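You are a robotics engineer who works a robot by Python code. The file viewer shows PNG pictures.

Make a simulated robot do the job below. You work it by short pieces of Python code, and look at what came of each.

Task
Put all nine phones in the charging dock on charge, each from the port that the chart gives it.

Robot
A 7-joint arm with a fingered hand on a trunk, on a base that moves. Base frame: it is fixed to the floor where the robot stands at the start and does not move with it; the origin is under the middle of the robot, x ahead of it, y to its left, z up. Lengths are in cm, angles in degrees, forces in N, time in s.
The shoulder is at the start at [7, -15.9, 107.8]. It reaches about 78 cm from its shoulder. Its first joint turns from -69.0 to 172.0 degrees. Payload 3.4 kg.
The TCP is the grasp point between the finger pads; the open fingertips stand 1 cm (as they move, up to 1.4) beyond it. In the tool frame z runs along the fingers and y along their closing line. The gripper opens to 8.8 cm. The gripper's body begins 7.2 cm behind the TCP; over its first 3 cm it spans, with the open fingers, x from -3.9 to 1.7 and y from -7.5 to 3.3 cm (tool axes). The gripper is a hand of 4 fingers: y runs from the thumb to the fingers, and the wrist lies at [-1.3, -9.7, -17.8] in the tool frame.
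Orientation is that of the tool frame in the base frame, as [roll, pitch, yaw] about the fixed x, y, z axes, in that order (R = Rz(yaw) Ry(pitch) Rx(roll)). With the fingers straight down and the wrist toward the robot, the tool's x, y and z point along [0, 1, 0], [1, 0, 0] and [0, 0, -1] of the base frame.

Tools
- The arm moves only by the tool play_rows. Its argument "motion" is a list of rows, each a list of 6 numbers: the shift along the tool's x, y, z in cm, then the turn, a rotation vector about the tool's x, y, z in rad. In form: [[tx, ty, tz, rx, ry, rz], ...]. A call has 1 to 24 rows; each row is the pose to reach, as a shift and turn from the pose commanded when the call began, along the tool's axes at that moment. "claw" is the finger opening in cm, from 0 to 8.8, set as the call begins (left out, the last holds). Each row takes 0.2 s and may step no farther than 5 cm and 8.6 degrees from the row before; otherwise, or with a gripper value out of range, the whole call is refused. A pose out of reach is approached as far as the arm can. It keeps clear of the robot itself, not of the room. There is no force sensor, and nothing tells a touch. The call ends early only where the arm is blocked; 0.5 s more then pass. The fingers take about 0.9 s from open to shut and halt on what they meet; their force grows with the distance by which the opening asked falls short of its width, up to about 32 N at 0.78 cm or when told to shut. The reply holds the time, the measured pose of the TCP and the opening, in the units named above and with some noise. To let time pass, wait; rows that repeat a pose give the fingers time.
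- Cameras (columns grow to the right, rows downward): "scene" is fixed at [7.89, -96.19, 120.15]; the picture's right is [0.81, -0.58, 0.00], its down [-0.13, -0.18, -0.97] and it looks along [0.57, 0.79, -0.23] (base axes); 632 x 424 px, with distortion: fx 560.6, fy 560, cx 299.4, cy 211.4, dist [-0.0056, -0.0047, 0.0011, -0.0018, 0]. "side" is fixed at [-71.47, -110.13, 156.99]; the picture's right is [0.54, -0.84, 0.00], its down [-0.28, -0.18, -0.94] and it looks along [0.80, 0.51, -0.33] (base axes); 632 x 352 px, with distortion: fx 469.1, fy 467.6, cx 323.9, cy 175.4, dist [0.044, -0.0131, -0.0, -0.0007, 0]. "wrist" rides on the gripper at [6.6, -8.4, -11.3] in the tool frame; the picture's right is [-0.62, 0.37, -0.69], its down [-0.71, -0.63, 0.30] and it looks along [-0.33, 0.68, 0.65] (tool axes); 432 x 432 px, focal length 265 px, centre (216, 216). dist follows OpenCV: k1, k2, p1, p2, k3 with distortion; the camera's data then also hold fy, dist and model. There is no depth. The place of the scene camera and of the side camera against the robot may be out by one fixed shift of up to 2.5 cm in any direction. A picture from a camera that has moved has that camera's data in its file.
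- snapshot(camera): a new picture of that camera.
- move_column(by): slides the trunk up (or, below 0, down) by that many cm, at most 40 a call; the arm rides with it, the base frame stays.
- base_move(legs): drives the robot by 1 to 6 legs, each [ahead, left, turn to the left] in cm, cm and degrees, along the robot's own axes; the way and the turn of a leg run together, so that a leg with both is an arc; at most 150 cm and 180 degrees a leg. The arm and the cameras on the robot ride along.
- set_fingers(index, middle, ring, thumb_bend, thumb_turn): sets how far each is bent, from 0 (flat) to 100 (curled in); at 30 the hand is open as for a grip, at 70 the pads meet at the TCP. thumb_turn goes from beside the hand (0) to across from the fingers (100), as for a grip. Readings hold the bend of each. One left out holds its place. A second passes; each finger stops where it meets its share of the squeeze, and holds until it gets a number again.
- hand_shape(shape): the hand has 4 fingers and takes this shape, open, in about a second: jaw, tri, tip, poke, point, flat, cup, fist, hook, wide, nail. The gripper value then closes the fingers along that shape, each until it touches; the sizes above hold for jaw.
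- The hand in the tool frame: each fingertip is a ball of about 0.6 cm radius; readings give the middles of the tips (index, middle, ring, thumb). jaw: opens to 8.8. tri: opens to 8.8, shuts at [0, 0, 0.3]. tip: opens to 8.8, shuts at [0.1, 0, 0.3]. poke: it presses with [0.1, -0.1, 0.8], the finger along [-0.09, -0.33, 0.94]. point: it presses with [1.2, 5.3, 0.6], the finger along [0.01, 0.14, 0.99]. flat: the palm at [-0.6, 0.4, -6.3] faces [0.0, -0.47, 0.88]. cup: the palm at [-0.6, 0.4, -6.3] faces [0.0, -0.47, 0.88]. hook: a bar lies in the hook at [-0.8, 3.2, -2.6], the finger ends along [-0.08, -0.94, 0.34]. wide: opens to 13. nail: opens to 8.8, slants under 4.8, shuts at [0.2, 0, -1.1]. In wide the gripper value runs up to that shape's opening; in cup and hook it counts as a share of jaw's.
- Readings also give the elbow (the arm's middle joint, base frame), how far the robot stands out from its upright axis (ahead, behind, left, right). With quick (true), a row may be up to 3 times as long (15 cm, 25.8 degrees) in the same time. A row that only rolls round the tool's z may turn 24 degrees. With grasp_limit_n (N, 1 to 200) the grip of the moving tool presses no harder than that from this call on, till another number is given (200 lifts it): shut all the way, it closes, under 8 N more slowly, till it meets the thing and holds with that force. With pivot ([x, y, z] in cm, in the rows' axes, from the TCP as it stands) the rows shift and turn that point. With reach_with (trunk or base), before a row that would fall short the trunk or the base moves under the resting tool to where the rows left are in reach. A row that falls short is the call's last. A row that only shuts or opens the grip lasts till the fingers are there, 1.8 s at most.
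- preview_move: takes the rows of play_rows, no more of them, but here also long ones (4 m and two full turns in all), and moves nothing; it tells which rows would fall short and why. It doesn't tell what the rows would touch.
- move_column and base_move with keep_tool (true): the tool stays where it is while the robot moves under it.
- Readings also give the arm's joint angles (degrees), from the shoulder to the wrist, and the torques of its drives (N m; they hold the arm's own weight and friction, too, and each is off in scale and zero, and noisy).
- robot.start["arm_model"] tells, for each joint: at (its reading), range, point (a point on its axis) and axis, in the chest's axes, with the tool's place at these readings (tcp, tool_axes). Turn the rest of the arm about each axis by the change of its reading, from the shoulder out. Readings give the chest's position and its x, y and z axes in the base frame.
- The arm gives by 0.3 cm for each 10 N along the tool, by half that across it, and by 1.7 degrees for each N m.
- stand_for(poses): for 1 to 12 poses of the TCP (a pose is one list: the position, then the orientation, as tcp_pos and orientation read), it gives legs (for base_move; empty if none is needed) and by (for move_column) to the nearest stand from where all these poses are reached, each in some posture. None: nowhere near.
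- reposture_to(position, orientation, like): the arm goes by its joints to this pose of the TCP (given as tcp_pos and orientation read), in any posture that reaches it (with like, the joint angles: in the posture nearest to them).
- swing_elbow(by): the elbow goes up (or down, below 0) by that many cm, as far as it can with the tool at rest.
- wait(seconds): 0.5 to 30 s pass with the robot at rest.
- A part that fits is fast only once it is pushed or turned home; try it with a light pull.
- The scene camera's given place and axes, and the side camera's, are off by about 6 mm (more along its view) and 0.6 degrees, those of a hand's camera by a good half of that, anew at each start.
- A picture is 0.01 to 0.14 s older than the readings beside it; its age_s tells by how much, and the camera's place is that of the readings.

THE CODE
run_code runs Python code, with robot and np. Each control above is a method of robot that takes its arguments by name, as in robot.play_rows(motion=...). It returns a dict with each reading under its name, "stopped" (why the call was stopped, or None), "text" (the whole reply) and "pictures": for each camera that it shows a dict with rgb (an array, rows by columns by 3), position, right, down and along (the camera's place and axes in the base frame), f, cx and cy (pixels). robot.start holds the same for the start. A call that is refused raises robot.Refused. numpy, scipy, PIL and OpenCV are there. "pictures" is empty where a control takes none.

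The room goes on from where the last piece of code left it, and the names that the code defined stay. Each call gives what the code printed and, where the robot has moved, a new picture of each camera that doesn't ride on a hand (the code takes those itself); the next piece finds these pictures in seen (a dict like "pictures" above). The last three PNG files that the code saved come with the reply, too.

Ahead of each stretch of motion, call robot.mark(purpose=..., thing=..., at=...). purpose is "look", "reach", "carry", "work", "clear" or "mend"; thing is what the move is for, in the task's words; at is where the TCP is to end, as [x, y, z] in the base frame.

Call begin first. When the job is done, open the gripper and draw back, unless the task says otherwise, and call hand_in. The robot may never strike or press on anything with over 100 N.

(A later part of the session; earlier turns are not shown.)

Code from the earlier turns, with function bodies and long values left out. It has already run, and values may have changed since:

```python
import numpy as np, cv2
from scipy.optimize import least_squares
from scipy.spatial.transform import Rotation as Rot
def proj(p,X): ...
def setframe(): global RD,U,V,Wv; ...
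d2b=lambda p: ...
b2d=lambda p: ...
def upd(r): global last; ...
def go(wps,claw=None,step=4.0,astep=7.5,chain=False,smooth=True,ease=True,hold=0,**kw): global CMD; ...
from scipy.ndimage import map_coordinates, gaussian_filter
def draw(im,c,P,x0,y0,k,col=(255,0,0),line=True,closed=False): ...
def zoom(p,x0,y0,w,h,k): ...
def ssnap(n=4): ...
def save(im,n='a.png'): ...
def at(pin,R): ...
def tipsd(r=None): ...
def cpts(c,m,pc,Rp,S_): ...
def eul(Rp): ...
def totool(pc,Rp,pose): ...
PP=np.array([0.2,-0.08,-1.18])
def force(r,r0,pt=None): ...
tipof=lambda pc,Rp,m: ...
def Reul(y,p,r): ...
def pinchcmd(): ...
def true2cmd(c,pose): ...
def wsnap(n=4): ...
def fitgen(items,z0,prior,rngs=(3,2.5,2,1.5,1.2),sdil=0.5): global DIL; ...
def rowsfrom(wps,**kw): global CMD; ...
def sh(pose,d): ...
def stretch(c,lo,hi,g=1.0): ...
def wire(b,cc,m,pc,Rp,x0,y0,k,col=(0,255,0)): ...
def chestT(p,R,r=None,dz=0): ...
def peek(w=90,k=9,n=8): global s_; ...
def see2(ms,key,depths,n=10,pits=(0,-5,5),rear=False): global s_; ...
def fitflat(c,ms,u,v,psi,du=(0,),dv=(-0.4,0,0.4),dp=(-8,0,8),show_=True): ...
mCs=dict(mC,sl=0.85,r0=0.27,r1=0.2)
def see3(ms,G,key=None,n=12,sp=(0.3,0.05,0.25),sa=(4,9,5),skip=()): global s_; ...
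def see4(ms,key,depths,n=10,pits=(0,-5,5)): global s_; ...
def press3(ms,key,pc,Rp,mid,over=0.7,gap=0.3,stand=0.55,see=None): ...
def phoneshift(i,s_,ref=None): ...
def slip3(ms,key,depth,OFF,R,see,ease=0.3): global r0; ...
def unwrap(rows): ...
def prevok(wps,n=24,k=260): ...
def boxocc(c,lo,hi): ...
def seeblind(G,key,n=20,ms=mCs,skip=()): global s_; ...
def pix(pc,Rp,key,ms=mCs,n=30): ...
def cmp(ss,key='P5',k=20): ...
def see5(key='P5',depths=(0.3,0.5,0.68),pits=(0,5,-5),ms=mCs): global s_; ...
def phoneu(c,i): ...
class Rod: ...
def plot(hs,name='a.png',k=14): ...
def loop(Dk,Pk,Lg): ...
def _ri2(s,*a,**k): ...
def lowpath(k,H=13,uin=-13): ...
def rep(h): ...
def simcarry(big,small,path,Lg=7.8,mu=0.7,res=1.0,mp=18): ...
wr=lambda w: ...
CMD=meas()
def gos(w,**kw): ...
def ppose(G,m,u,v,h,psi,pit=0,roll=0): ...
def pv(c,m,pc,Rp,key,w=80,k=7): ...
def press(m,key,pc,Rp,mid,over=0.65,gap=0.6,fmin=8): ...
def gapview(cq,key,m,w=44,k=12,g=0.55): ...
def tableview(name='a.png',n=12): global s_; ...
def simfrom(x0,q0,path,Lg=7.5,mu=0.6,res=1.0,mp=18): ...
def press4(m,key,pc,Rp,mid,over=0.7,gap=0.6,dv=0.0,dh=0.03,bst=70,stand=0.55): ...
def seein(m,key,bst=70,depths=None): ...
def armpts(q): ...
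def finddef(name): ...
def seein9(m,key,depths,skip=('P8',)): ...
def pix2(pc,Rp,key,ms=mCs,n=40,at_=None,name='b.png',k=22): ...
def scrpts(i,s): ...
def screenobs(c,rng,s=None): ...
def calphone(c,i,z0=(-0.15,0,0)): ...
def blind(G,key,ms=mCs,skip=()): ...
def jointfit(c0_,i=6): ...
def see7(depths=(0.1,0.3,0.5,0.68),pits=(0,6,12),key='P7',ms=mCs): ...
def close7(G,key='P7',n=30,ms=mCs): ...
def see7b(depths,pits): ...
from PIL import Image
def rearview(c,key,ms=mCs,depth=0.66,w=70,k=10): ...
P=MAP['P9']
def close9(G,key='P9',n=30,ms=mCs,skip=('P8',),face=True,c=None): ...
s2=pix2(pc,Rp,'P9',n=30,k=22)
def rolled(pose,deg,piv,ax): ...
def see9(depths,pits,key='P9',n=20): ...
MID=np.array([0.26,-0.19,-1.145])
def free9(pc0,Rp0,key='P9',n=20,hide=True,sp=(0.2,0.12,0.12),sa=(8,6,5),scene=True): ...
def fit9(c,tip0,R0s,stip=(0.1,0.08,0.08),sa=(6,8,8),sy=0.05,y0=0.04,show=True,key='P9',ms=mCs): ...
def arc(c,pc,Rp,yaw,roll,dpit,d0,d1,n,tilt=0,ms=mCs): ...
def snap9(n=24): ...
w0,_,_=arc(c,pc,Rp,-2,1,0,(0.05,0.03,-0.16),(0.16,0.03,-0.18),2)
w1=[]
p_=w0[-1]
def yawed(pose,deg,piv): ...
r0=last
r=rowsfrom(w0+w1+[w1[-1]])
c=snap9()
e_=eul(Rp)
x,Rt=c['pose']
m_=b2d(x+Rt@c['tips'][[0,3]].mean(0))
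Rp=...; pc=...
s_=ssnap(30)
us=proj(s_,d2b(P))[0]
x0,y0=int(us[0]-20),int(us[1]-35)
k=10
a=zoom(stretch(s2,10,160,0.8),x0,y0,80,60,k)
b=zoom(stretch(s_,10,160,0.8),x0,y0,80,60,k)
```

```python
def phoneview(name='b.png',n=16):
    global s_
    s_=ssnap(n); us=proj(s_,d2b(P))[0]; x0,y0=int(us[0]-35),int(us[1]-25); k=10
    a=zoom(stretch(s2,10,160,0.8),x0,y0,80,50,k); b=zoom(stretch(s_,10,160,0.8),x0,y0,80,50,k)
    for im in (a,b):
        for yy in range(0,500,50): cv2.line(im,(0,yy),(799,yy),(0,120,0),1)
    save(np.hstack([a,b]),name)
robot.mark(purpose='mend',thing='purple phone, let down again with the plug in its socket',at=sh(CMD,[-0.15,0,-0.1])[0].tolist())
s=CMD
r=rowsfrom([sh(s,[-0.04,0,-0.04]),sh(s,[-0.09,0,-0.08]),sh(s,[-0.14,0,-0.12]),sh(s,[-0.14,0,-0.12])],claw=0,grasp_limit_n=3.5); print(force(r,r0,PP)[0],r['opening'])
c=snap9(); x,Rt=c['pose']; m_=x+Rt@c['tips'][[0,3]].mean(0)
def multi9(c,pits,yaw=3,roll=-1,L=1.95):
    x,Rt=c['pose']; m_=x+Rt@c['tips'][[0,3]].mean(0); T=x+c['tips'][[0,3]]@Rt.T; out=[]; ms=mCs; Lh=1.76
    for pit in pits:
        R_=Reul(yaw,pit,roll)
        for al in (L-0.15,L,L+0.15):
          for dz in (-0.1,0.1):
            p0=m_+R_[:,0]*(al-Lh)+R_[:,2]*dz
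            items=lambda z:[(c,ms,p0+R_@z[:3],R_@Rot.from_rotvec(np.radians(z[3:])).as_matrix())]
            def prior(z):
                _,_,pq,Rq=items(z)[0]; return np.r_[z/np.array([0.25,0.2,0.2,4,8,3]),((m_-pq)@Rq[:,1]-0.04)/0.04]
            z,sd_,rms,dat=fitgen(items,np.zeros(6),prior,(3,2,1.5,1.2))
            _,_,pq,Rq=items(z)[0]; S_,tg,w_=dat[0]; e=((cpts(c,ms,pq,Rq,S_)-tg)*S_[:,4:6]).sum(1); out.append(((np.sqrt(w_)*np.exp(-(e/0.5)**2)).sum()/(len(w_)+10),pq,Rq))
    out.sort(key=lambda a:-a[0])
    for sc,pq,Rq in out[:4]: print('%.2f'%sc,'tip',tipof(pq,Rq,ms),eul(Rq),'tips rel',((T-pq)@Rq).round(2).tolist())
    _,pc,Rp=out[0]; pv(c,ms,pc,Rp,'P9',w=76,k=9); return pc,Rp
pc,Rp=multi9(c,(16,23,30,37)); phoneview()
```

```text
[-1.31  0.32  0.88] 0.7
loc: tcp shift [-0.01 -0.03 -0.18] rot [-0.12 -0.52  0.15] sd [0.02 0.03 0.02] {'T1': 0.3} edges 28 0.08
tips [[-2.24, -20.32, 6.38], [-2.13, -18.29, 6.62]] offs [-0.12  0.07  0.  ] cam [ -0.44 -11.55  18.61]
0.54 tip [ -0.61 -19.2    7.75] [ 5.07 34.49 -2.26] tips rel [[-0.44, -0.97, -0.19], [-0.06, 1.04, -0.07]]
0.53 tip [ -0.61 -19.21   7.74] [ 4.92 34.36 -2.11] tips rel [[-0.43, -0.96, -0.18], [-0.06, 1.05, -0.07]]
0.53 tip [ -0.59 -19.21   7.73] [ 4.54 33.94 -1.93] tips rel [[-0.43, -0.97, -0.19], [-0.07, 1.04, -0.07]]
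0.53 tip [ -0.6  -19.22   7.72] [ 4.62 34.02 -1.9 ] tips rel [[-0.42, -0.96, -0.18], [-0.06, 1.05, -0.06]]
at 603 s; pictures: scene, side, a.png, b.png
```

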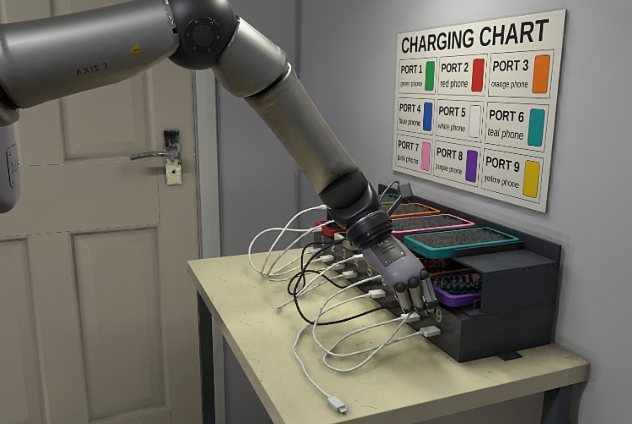

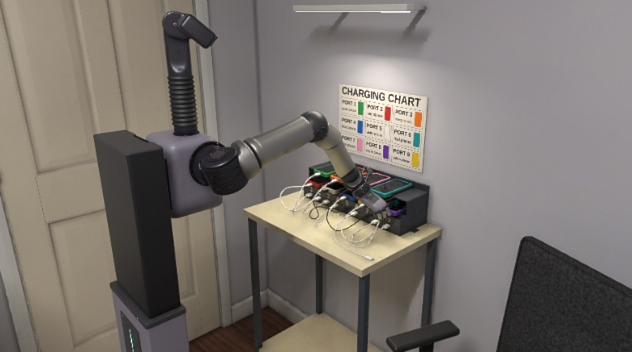

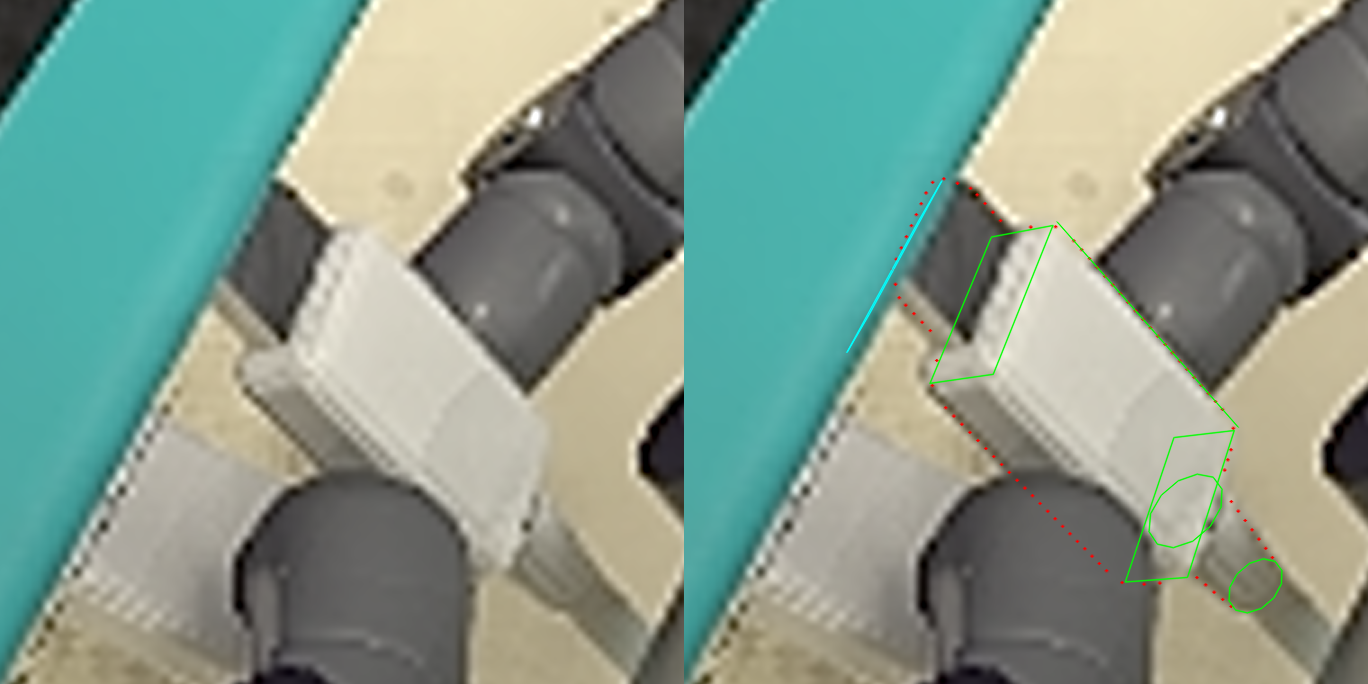

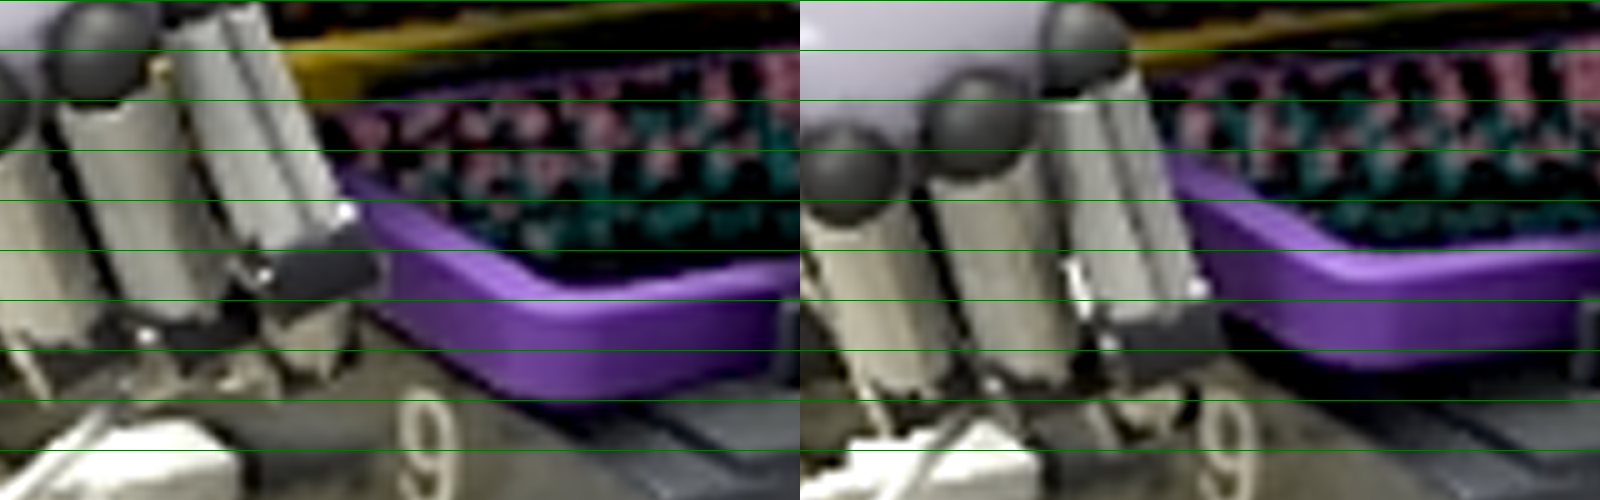

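```python
x,Rt=c['pose']; tip=d2b(tipof(pc,Rp,mCs)); w=[]; n=5
for i in range(1,n+1):
    f=i/n; dR=Rot.from_rotvec(V*np.radians(14*f)).as_matrix(); tp=tip+RD@np.array([0.03+0.13*f,0,-0.5*f])
    w.append(true2cmd(c,(tp+dR@(x-tip),dR@Rt)))
print([b2d(x_+R@MID).round(2).tolist() for x_,R in w]); cprev=c; Gp=totool(pc,Rp,c['pose'])
r=rowsfrom(w+[w[-1]]); print(force(r,r0,PP)[0],r['opening'],tipsd().round(2).tolist())
phoneview(); c=wsnap(8); save(np.array(Image.fromarray(c['rgb']).resize((700,700),Image.LANCZOS)))
```

```text
[[-2.36, -19.26, 6.54], [-2.38, -19.26, 6.52], [-2.41, -19.26, 6.51], [-2.42, -19.26, 6.5], [-2.44, -19.26, 6.49]]
[-1.55 -0.27 -0.39] 0.7 [[-2.37, -20.24, 6.43], [-2.21, -18.22, 6.65]]
at 604 s; pictures: scene, side, b.png, a.png
```

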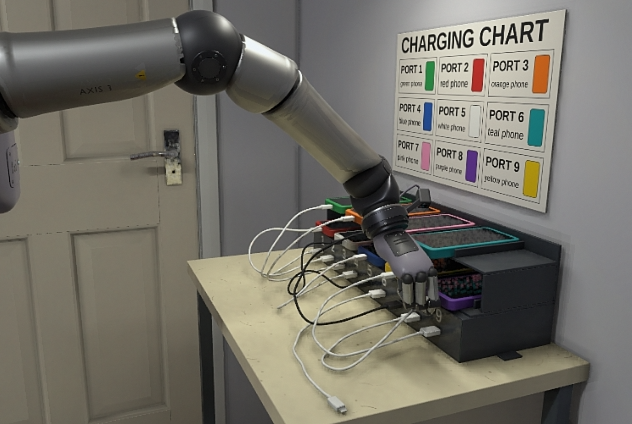

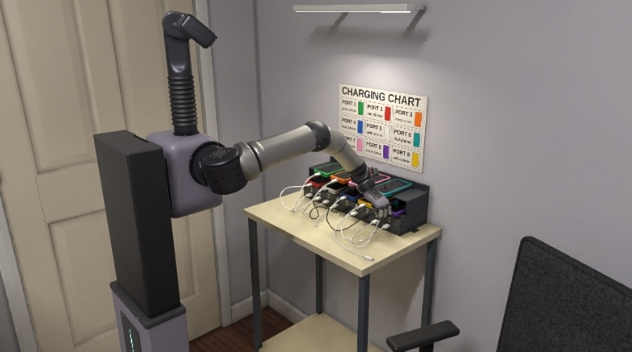

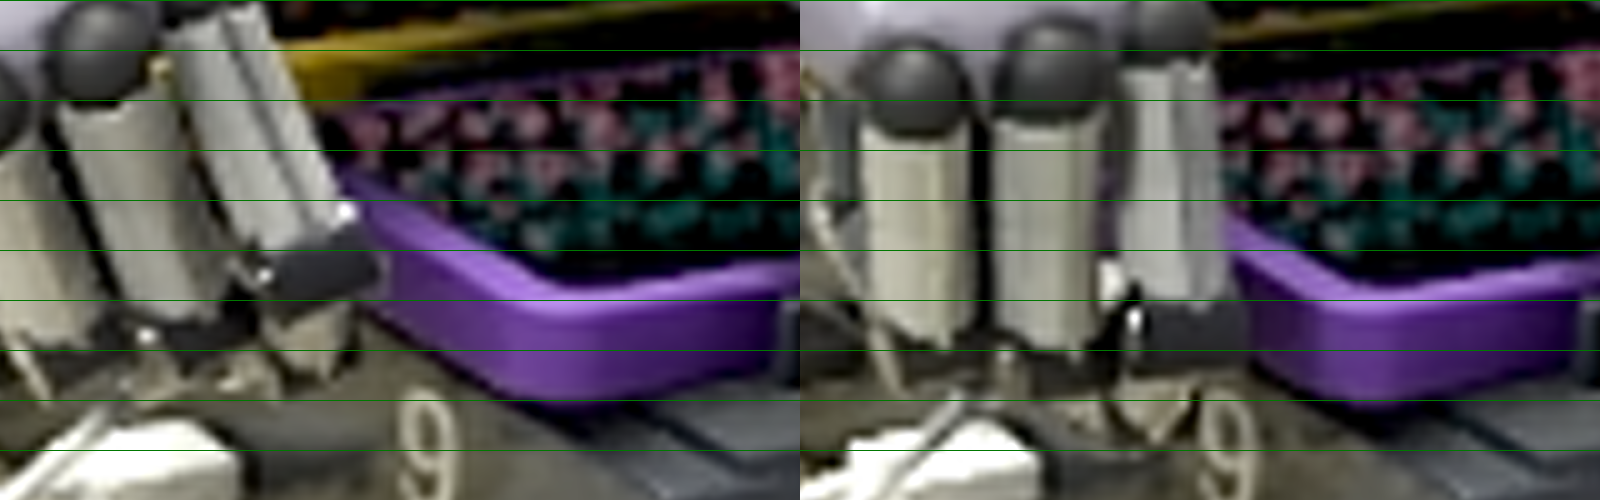

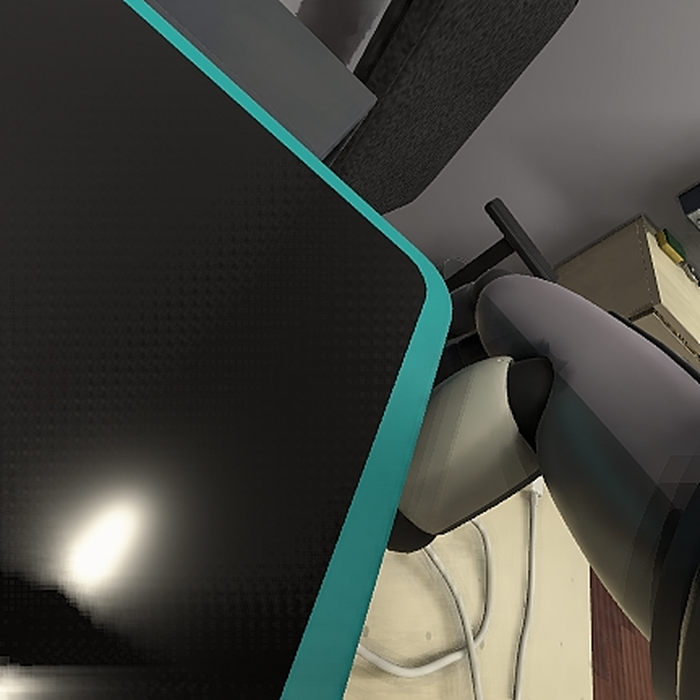

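```python
robot.mark(purpose='work',thing='plug of the cable from port 8 into the purple phone',at=at(P+[-1.7,0,0],CMD[1])[0].tolist())
s=CMD; mt=np.array(last['fingertips'])[[0,3]].mean(0); print(mt); mt=np.array([0.24,-0.2,-1.14]); m0=s[0]+s[1]@mt
w=[]
for dh,du,tl in ((0.13,0,0),(0.26,-0.01,0),(0.39,-0.02,1),(0.51,-0.02,3),(0.6,0,6),(0.64,0.02,9),(0.64,0.03,12),(0.64,0.03,14)):
    R=Rot.from_rotvec(-V*np.radians(tl)).as_matrix()@s[1]; w.append((m0+RD@np.array([du,0,dh])-R@mt,R))
r=rowsfrom(w+[w[-1]]); print(force(r,r0,PP)[0],r['opening'])
c=snap9(); pc,Rp=multi9(c,(2,10,18,28),yaw=1); phoneview()
```

```text
[ 0.29 -0.22 -1.07]
[-1.52  0.24  0.5 ] 0.7
loc: tcp shift [-0.13 -0.04 -0.19] rot [ 0.01 -0.55  0.04] sd [0.02 0.03 0.02] {'T1': 0.3} edges 29 0.12
tips [[-2.3, -20.34, 6.96], [-2.2, -18.31, 7.19]] offs [-0.11  0.1   0.  ] cam [ -0.47 -11.53  19.16]
0.51 tip [ -0.44 -19.28   7.99] [ 2.7  24.04 -1.56] tips rel [[-0.41, -0.97, -0.19], [-0.13, 1.05, -0.0]]
0.51 tip [ -0.46 -19.25   8.04] [ 3.67 25.29 -1.93] tips rel [[-0.43, -0.97, -0.2], [-0.12, 1.05, -0.01]]
0.51 tip [ -0.44 -19.28   7.99] [ 2.77 24.11 -1.57] tips rel [[-0.41, -0.96, -0.19], [-0.12, 1.05, -0.0]]
0.50 tip [ -0.44 -19.3    7.96] [ 2.62 23.85 -1.33] tips rel [[-0.39, -0.96, -0.17], [-0.11, 1.06, 0.01]]
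at 606 s; pictures: scene, side, a.png, b.png
```

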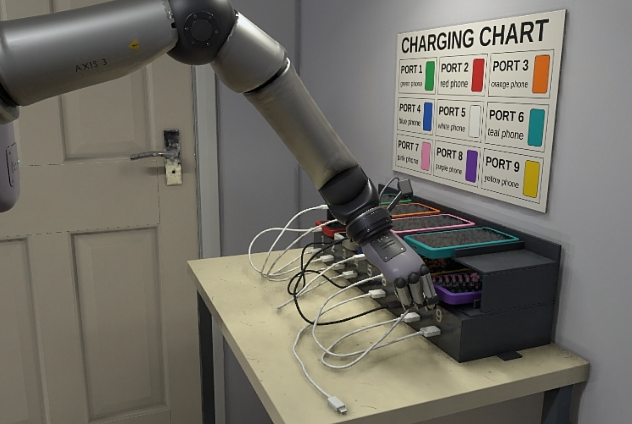

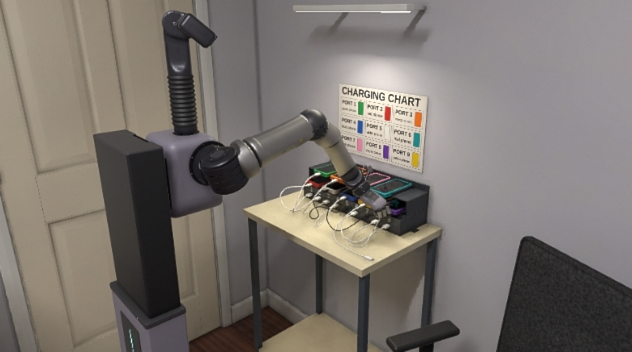

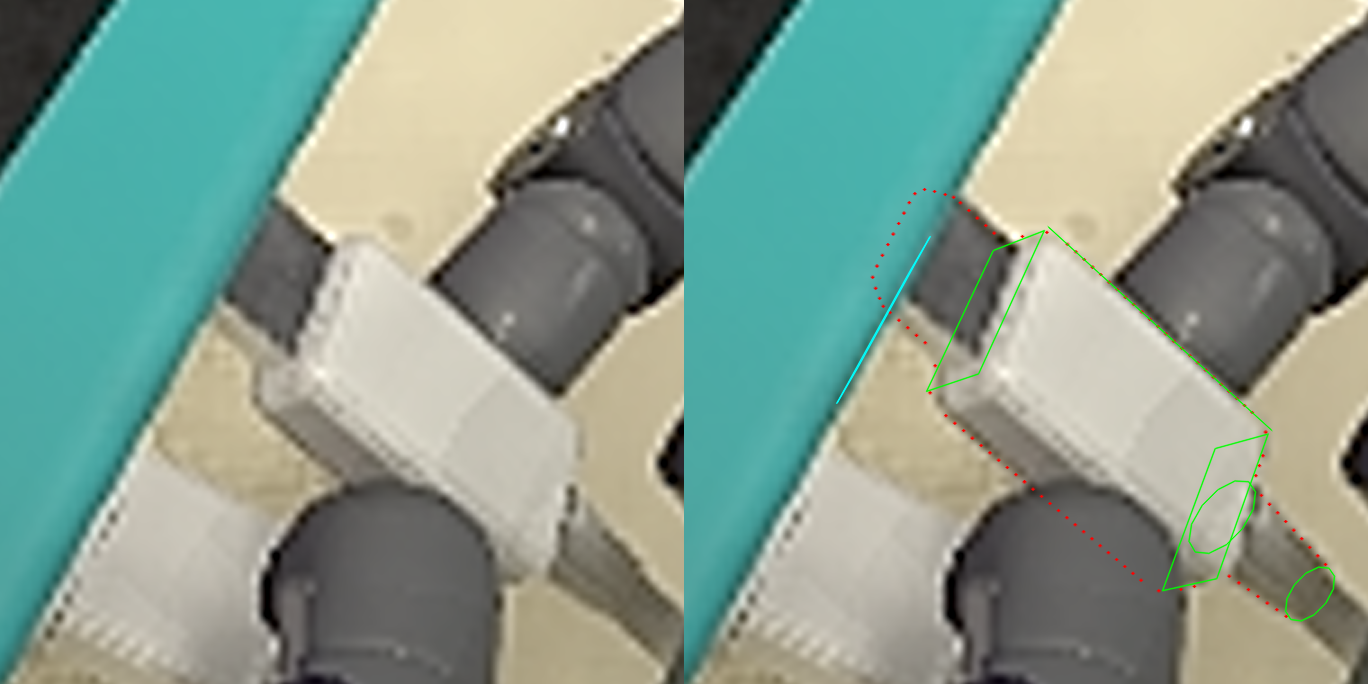

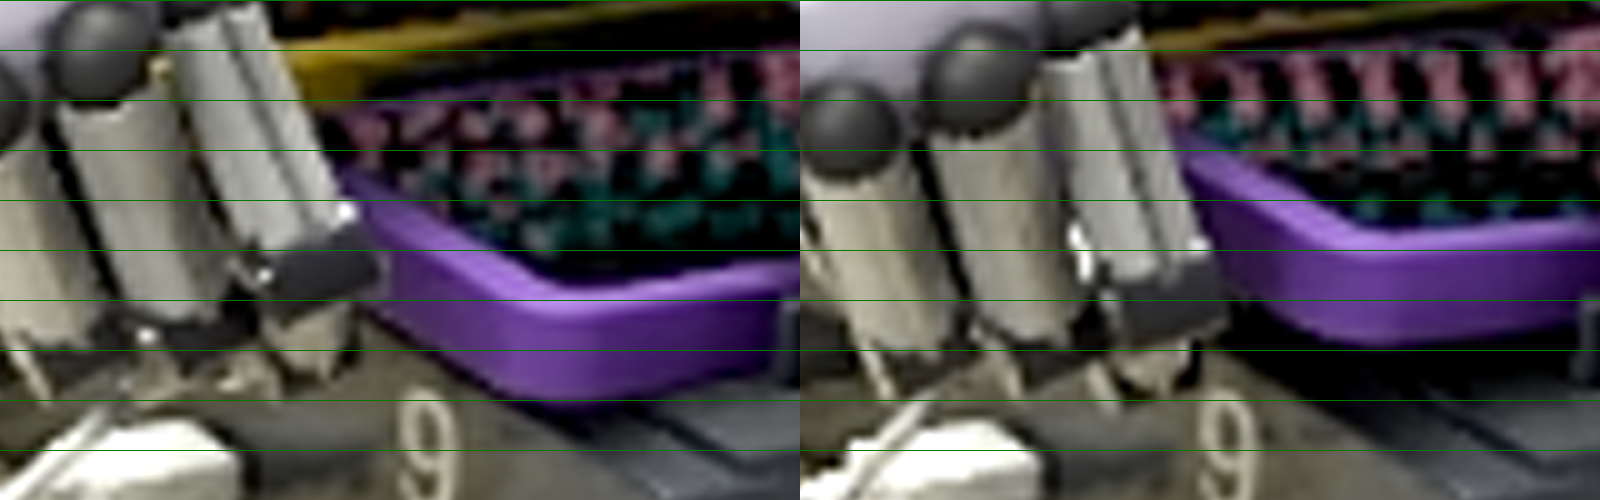

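```python
s=CMD
r=rowsfrom([sh(s,[-0.03,0,0]),sh(s,[-0.06,0,-0.02]),sh(s,[-0.09,0,-0.04]),sh(s,[-0.09,0,-0.04])],claw=0,grasp_limit_n=1.8); print(force(r,r0,PP)[0],r['opening'],r['fingertips'])
c=snap9(); pc,Rp=multi9(c,(3,10,17,24),yaw=1); phoneview()
```

```text
[-0.45 -0.16 -0.21] 0.66 [[0.26, 0.8, -1.0], [-0.67, -0.28, -4.37], [-2.12, -0.51, -5.0], [0.2, -1.24, -1.11]]
loc: tcp shift [ 0.02 -0.15 -0.17] rot [-0.08 -0.46  0.07] sd [0.03 0.03 0.02] {'T1': 0.3} edges 28 0.06
tips [[-2.39, -20.35, 6.91], [-2.37, -18.31, 7.07]] offs [-0.1   0.1   0.01] cam [ -0.58 -11.53  19.11]
0.56 tip [ -0.41 -19.37   7.57] [ 0.09 15.78 -0.73] tips rel [[-0.33, -0.98, -0.1], [-0.27, 1.06, 0.07]]
0.50 tip [ -0.47 -19.32   7.72] [ 1.81 19.71 -1.08] tips rel [[-0.35, -0.97, -0.11], [-0.22, 1.06, 0.04]]
0.49 tip [ -0.46 -19.34   7.67] [ 1.19 18.69 -1.16] tips rel [[-0.34, -0.97, -0.11], [-0.23, 1.07, 0.06]]
0.47 tip [ -0.47 -19.34   7.58] [ 1.21 17.17 -0.79] tips rel [[-0.29, -0.96, -0.07], [-0.19, 1.07, 0.09]]
at 608 s; pictures: scene, side, a.png, b.png
```

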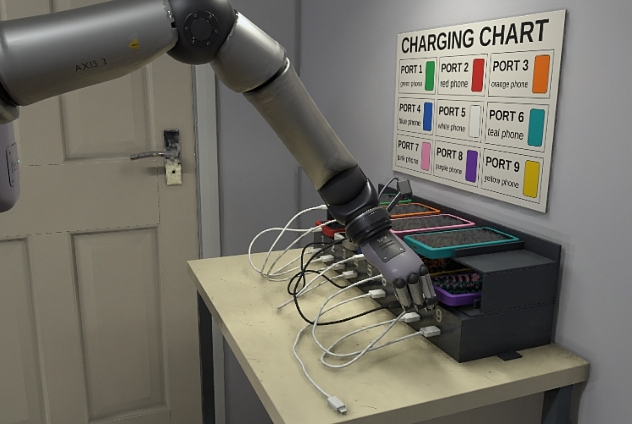

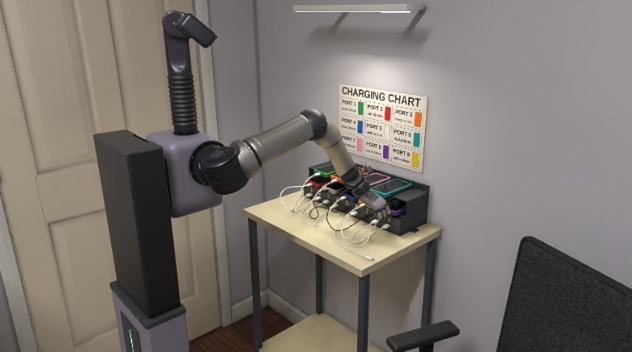

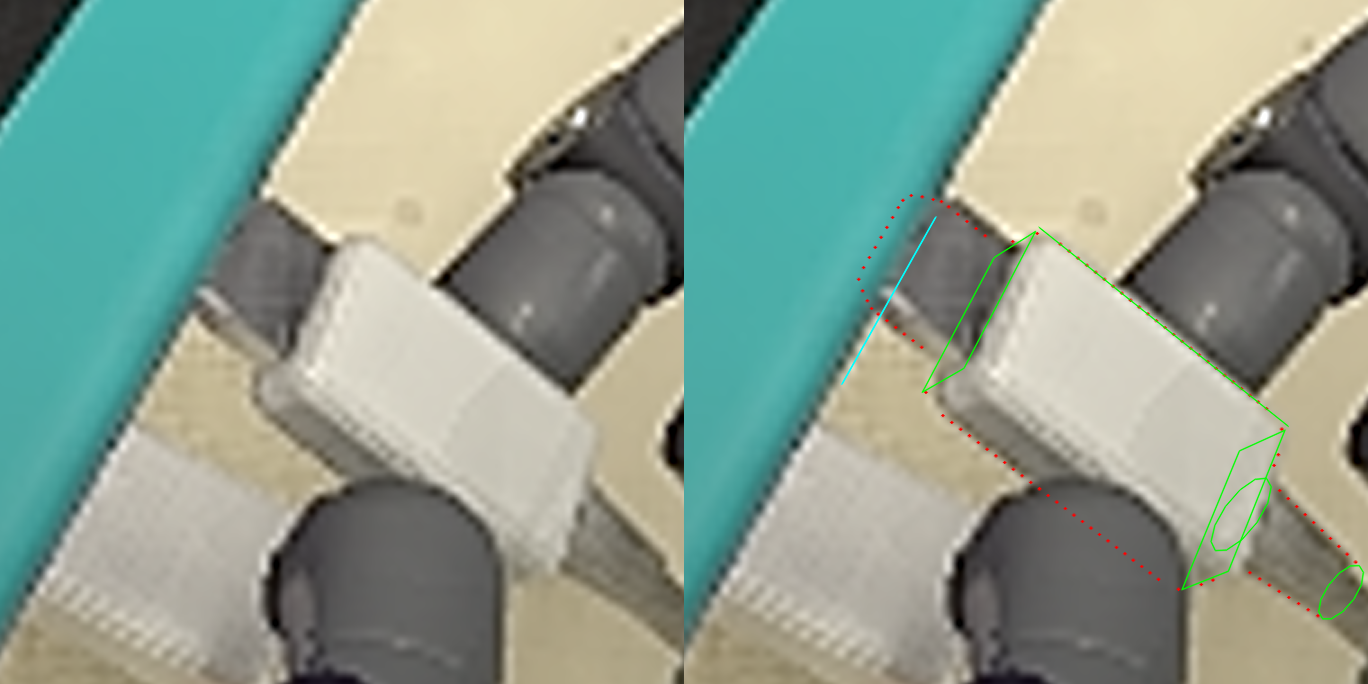

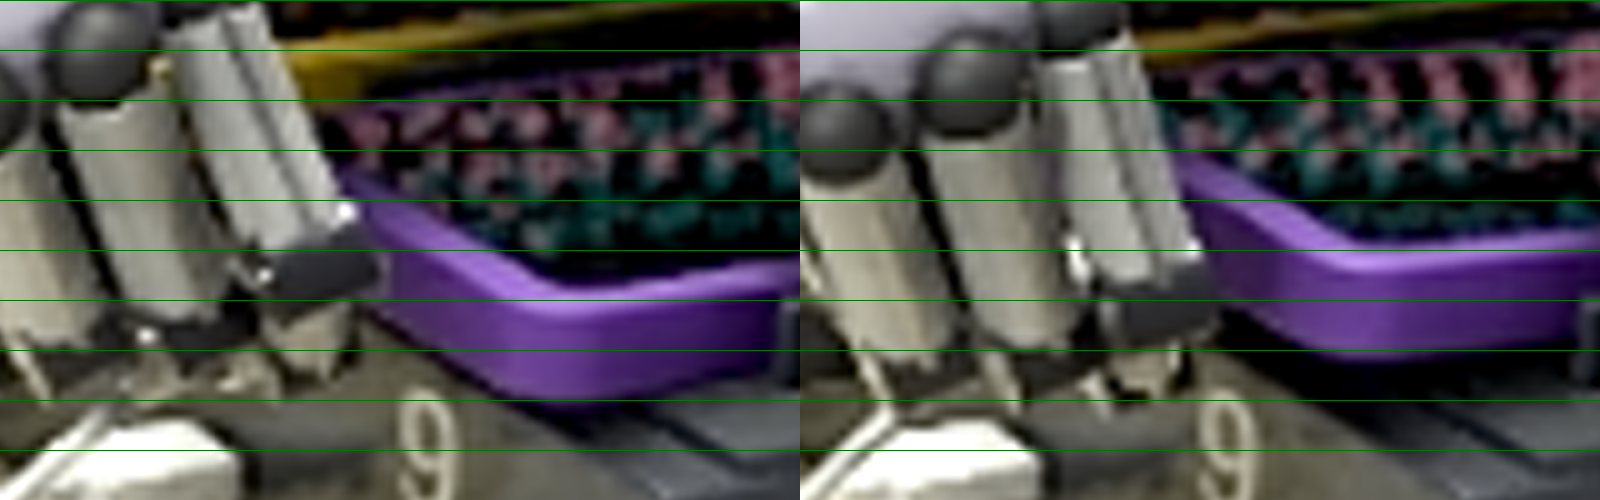

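```python
def phshift(sa,sb,X=None,col=(1,-2,1.2),w=(9,7)):
    X=d2b(P+[0.7,-3.4,0]) if X is None else X; u0=proj(sa,X)[0]
    f=lambda s:gaussian_filter(np.clip(s['f32']@np.array(col,float),0,None),0.8); A,B=f(sa),f(sb)
    gy,gx=np.mgrid[-w[1]:w[1]+1,-w[0]:w[0]+1]; ref=map_coordinates(A,[gy+u0[1],gx+u0[0]],order=1); best=None
    for d0 in (0,-2,-4,-6):
        def res(z): return (map_coordinates(B,[gy+u0[1]+z[1],gx+u0[0]+z[0]],order=1)*z[2]-ref).ravel()
        so=least_squares(res,[0,d0,1.],diff_step=None,x_scale=[1,1,0.1],loss='soft_l1',f_scale=8)
        if best is None or so.cost<best.cost: best=so
    J=np.array([proj(sa,X+0.1*a)[0]-u0 for a in (U,Wv)]).T/0.1; d=np.linalg.solve(J,best.x[:2]); print('px',best.x.round(2),'phone du,dh',d.round(3)); return d
s_=ssnap(30); phshift(s2,s_)
```

```text
px [ 1.08 -4.05  1.03] phone du,dh [0.13 0.54]
at 608 s; pictures: none, as the robot has not moved
```

```python
s=CMD
r=rowsfrom([s,sh(s,[0.03,0.03,0]),sh(s,[0.06,0.06,0]),sh(s,[0.06,0.08,0])],claw=0,grasp_limit_n=1); print(force(r,r0,PP)[0],r['opening'],r['fingertips'])
c=snap9(); pc,Rp=multi9(c,(3,10,17,24),yaw=1); s_=ssnap(30); d=phshift(s2,s_)
```

```text
[-1.26 -0.66  0.14] 0.76 [[0.26, 0.8, -1.0], [-0.65, -0.3, -4.22], [-2.07, -0.57, -4.92], [0.2, -1.24, -1.11]]
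loc: tcp shift [ 0.04 -0.15 -0.19] rot [-0.09 -0.48  0.06] sd [0.03 0.03 0.02] {'T1': 0.3} edges 29 0.09
tips [[-2.33, -20.32, 6.9], [-2.31, -18.28, 7.06]] offs [-0.11  0.15  0.02] cam [ -0.51 -11.5   19.09]
0.54 tip [ -0.57 -19.28   7.18] [ 1.94  8.2  -0.41] tips rel [[-0.05, -0.98, -0.02], [0.06, 1.06, 0.13]]
0.54 tip [ -0.57 -19.3    7.15] [ 1.13  6.82 -0.13] tips rel [[-0.04, -0.99, -0.04], [0.04, 1.05, 0.11]]
0.54 tip [ -0.57 -19.27   7.2 ] [ 2.04  8.36 -0.37] tips rel [[-0.06, -0.99, -0.04], [0.06, 1.05, 0.11]]
0.53 tip [ -0.48 -19.33   7.1 ] [0.26 5.43 0.55] tips rel [[-0.1, -0.98, -0.01], [-0.06, 1.06, 0.12]]
px [ 0.73 -0.01  1.07] phone du,dh [ 0.12 -0.02]
at 609 s; pictures: scene, side, a.png
```

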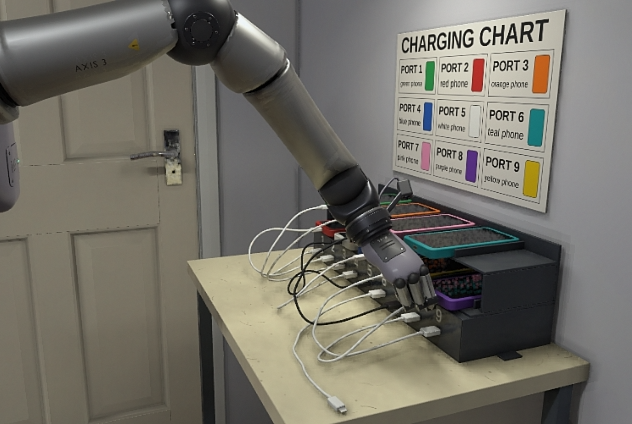

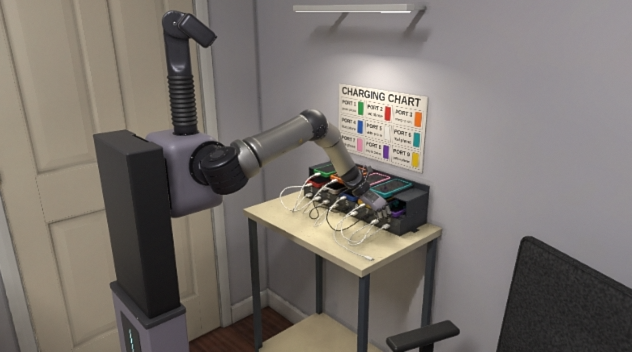

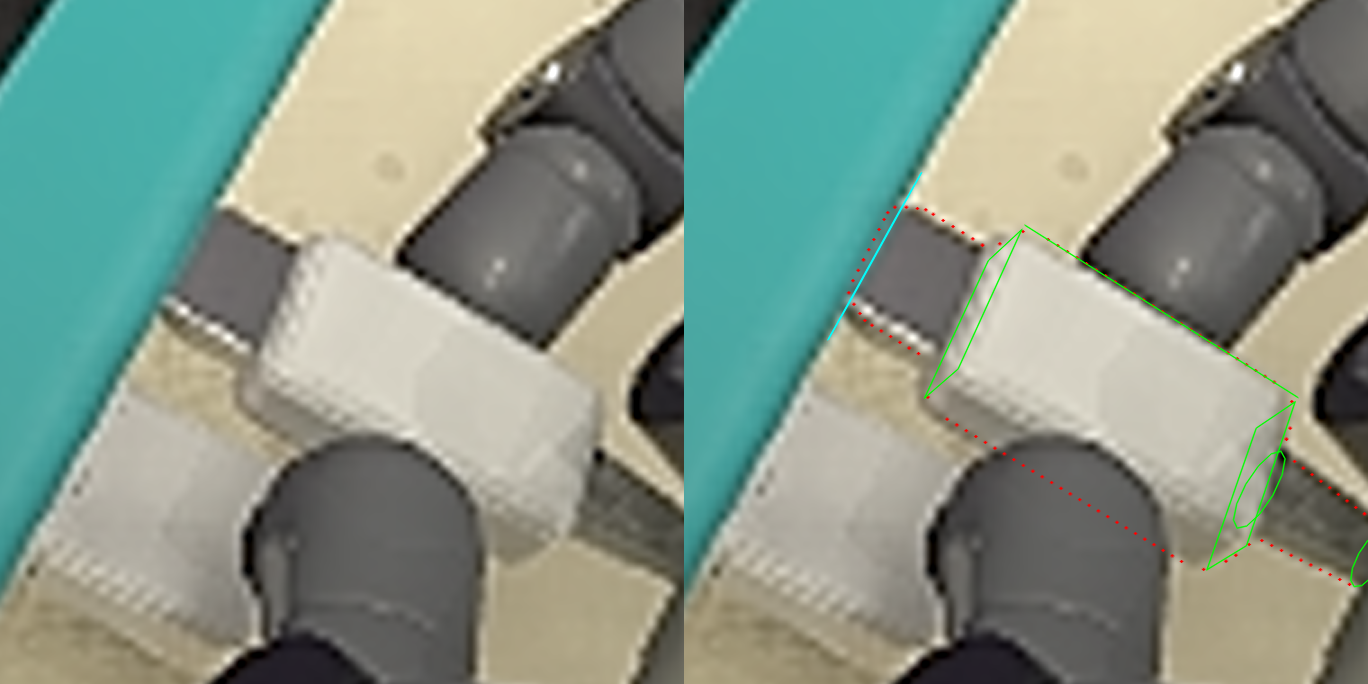

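```python
s=CMD; m0=s[0]+s[1]@mt; w=[]
for f in (0.35,0.7,1):
    R=Rot.from_rotvec(-V*np.radians(5*f)).as_matrix()@s[1]; w.append((m0+RD@np.array([0.0,0,0.2])*f-R@mt,R))
r=rowsfrom(w+[w[-1]]); print(force(r,r0,PP)[0],r['opening'],r['fingertips'])
c=snap9(); pc,Rp=multi9(c,(-2,4,10),yaw=1,L=1.75); s_=ssnap(30); d=phshift(s2,s_)
```

```text
[-1.81  0.33  1.34] 0.77 [[0.26, 0.8, -1.0], [-0.65, -0.3, -4.22], [-2.07, -0.57, -4.92], [0.2, -1.24, -1.11]]
loc: tcp shift [-0.1  -0.19 -0.15] rot [-0.1  -0.61  0.23] sd [0.03 0.03 0.03] {'T1': 0.3} edges 28 0.05
tips [[-2.32, -20.25, 7.13], [-2.31, -18.21, 7.3]] offs [-0.11  0.08 -0.01] cam [ -1.59 -11.47  19.47]
0.50 tip [ -0.59 -19.23   7.24] [ 1.05  2.59 -0.64] tips rel [[0.01, -0.99, -0.04], [0.06, 1.05, 0.15]]
0.49 tip [ -0.63 -19.2    7.29] [ 1.95  3.99 -0.68] tips rel [[0.03, -0.99, -0.04], [0.11, 1.05, 0.14]]
0.49 tip [ -0.59 -19.24   7.22] [ 1.06  2.68 -0.83] tips rel [[0.01, -0.98, -0.02], [0.07, 1.06, 0.17]]
0.48 tip [ -0.52 -19.25   7.21] [ 0.73  2.14 -0.03] tips rel [[-0.05, -0.98, -0.01], [-0.01, 1.06, 0.15]]
px [0.68 0.03 1.04] phone du,dh [ 0.11 -0.02]
at 610 s; pictures: scene, side, a.png
```

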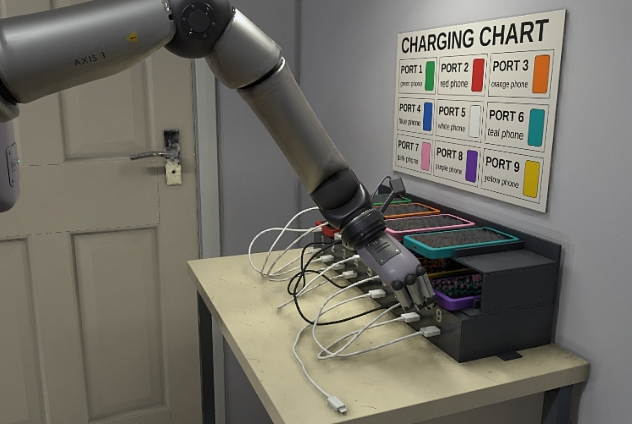

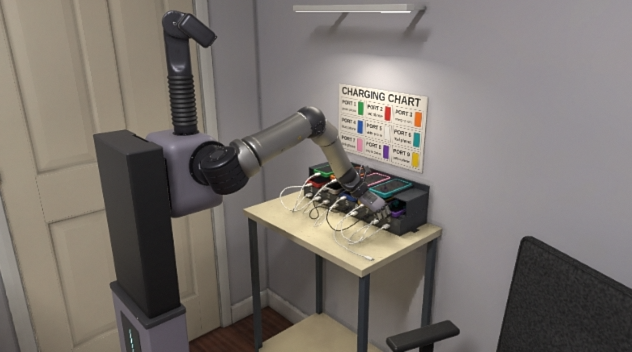

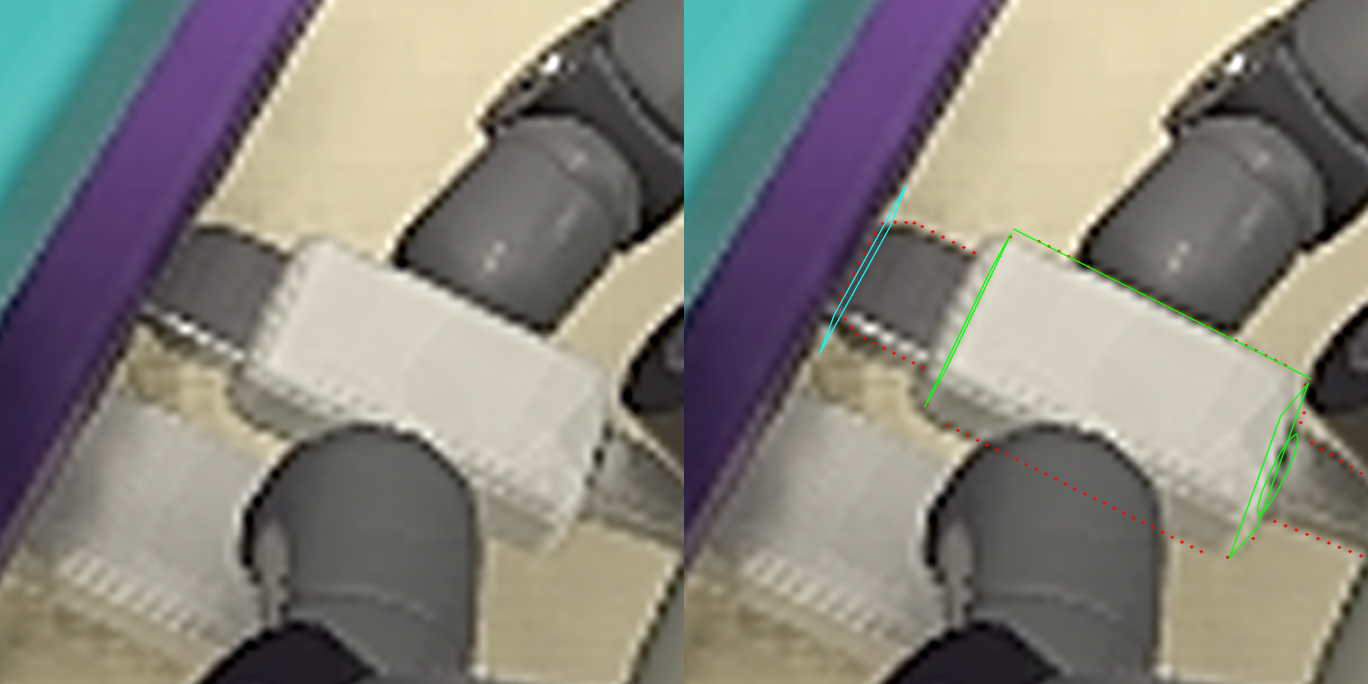

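```python
r0=last; p=pinchcmd(); R=CMD[1]; print(p)
rowsfrom([at(p+[0.06,0.01,0],R),at(p+[0.14,0.03,0],R)],claw=0,grasp_limit_n=5)
r=rowsfrom([at(p+[0.18,0.07,-0.02],R)]*2,claw=0,grasp_limit_n=24); print(force(r,r0,PP)[0],r['opening'],r['fingertips'])
R2=Rot.from_euler('z',-1.5,degrees=True).as_matrix()@R
r=go([at(p+[0.6,0.14,-0.02],R2)],step=0.15,hold=1,ease=False,chain=True); print('F',force(r,r0,PP)[0])
c=snap9(); pc,Rp=multi9(c,(-3,3,10),yaw=1,L=1.75); s_=ssnap(30); d=phshift(s2,s_)
```

```text
[ -2.52 -19.29   7.29]
[ 0.72  0.1  -0.69] 0.53 [[0.32, 0.77, -1.09], [-0.65, -0.22, -4.94], [-2.09, -0.26, -5.49], [0.08, -1.12, -1.16]]
rows 4 t 612.4 tcp [ -1.57 -19.35   6.28] err [-0.07 -0.15  0.14] ang 0.15 open 0.45 q [112, 4, 13, 75, 96, 49, -10]
F [-3.46 -0.21 -0.41]
loc: tcp shift [-0.13 -0.   -0.1 ] rot [-0.01 -0.4   0.21] sd [0.03 0.03 0.02] {'T1': 0.3} edges 29 0.05
tips [[-2.02, -20.16, 7.25], [-2.11, -18.25, 7.29]] offs [ 0.19  0.15 -0.04] cam [ -1.08 -11.45  19.5 ]
0.54 tip [ -0.4  -19.18   7.32] [ 1.97  4.59 -1.04] tips rel [[0.11, -0.92, 0.05], [0.09, 0.98, 0.12]]
0.54 tip [ -0.41 -19.19   7.3 ] [ 2.07  4.8  -1.28] tips rel [[0.11, -0.91, 0.07], [0.09, 0.99, 0.15]]
0.53 tip [ -0.41 -19.22   7.25] [ 1.    2.9  -1.16] tips rel [[0.13, -0.91, 0.06], [0.08, 0.99, 0.14]]
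0.53 tip [ -0.4  -19.21   7.25] [ 1.08  2.96 -1.12] tips rel [[0.12, -0.91, 0.06], [0.07, 0.99, 0.14]]
px [ 0.63 -0.02  1.07] phone du,dh [ 0.1  -0.01]
at 612 s; pictures: scene, side, a.png
```

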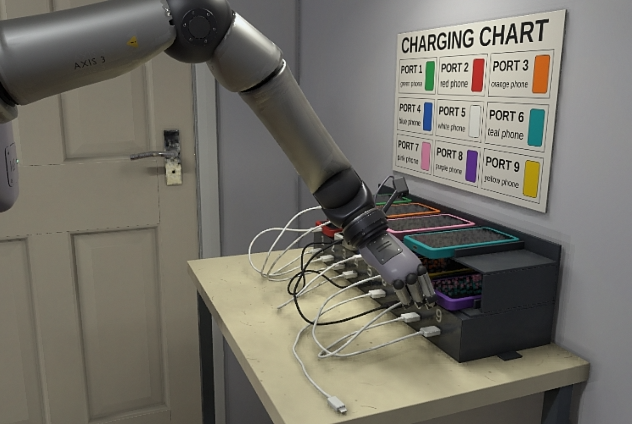

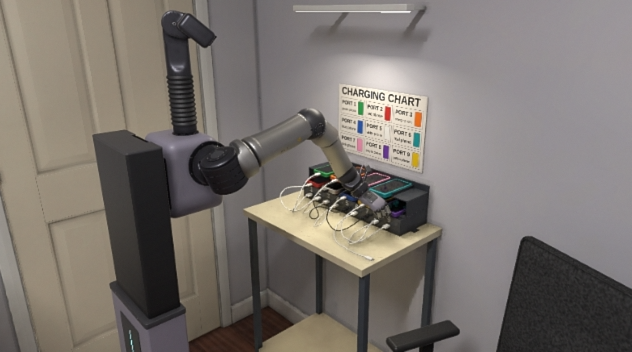

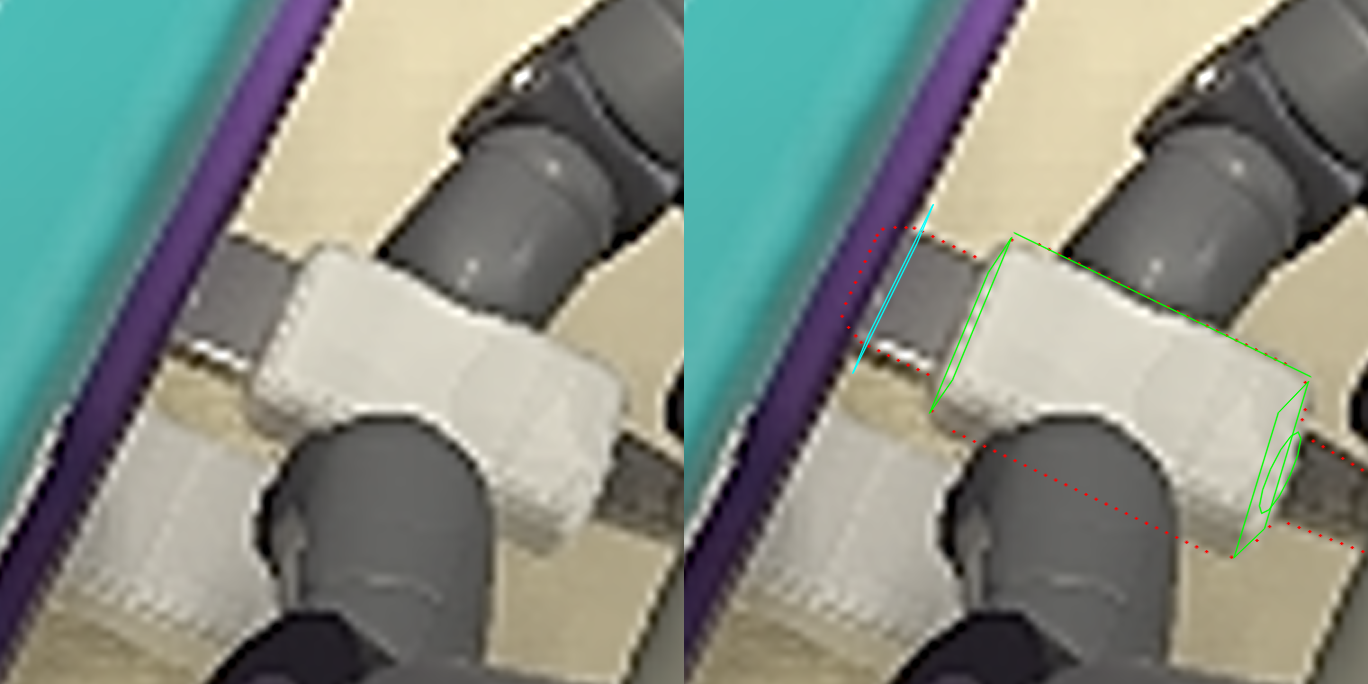

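```python
p=pinchcmd(); R=CMD[1]
R2=Rot.from_euler('z',-2.5,degrees=True).as_matrix()@R
r=go([at(p+[0.6,0.14,0.06],R2)],step=0.15,hold=1,ease=False,chain=True); print('F',force(r,r0,PP)[0])
c=snap9(); pc,Rp=multi9(c,(-3,3,10),yaw=1,L=1.6); s_=ssnap(30); d=phshift(s2,s_)
```

```text
rows 6 t 614.0 tcp [ -1.19 -19.21   6.21] err [-0.28 -0.13  0.01] ang 0.26 open 0.45 q [111, 4, 14, 71, 98, 51, -12]
F [-7.55 -0.99  0.09]
loc: tcp shift [-0.07 -0.01 -0.05] rot [-0.06 -0.47  0.08] sd [0.02 0.03 0.01] {'T1': 0.3} edges 31 0.10
tips [[-1.61, -20.0, 7.23], [-1.61, -18.1, 7.27]] offs [0.33 0.14 0.04] cam [ -0.25 -11.36  19.48]
0.49 tip [  0.04 -19.06   7.59] [ 0.65 11.77 -0.71] tips rel [[0.06, -0.92, -0.03], [0.08, 0.98, 0.03]]
0.49 tip [  0.06 -19.09   7.47] [-0.22  8.7  -0.54] tips rel [[0.08, -0.92, 0.0], [0.07, 0.98, 0.06]]
0.48 tip [  0.07 -19.09   7.46] [-0.15  8.44 -0.5 ] tips rel [[0.07, -0.92, 0.01], [0.06, 0.98, 0.06]]
0.48 tip [  0.03 -19.07   7.6 ] [ 0.63 11.96 -0.76] tips rel [[0.07, -0.92, -0.03], [0.09, 0.99, 0.03]]
px [ 1.09 -0.04  1.07] phone du,dh [ 0.17 -0.02]
at 614 s; pictures: scene, side, a.png
```

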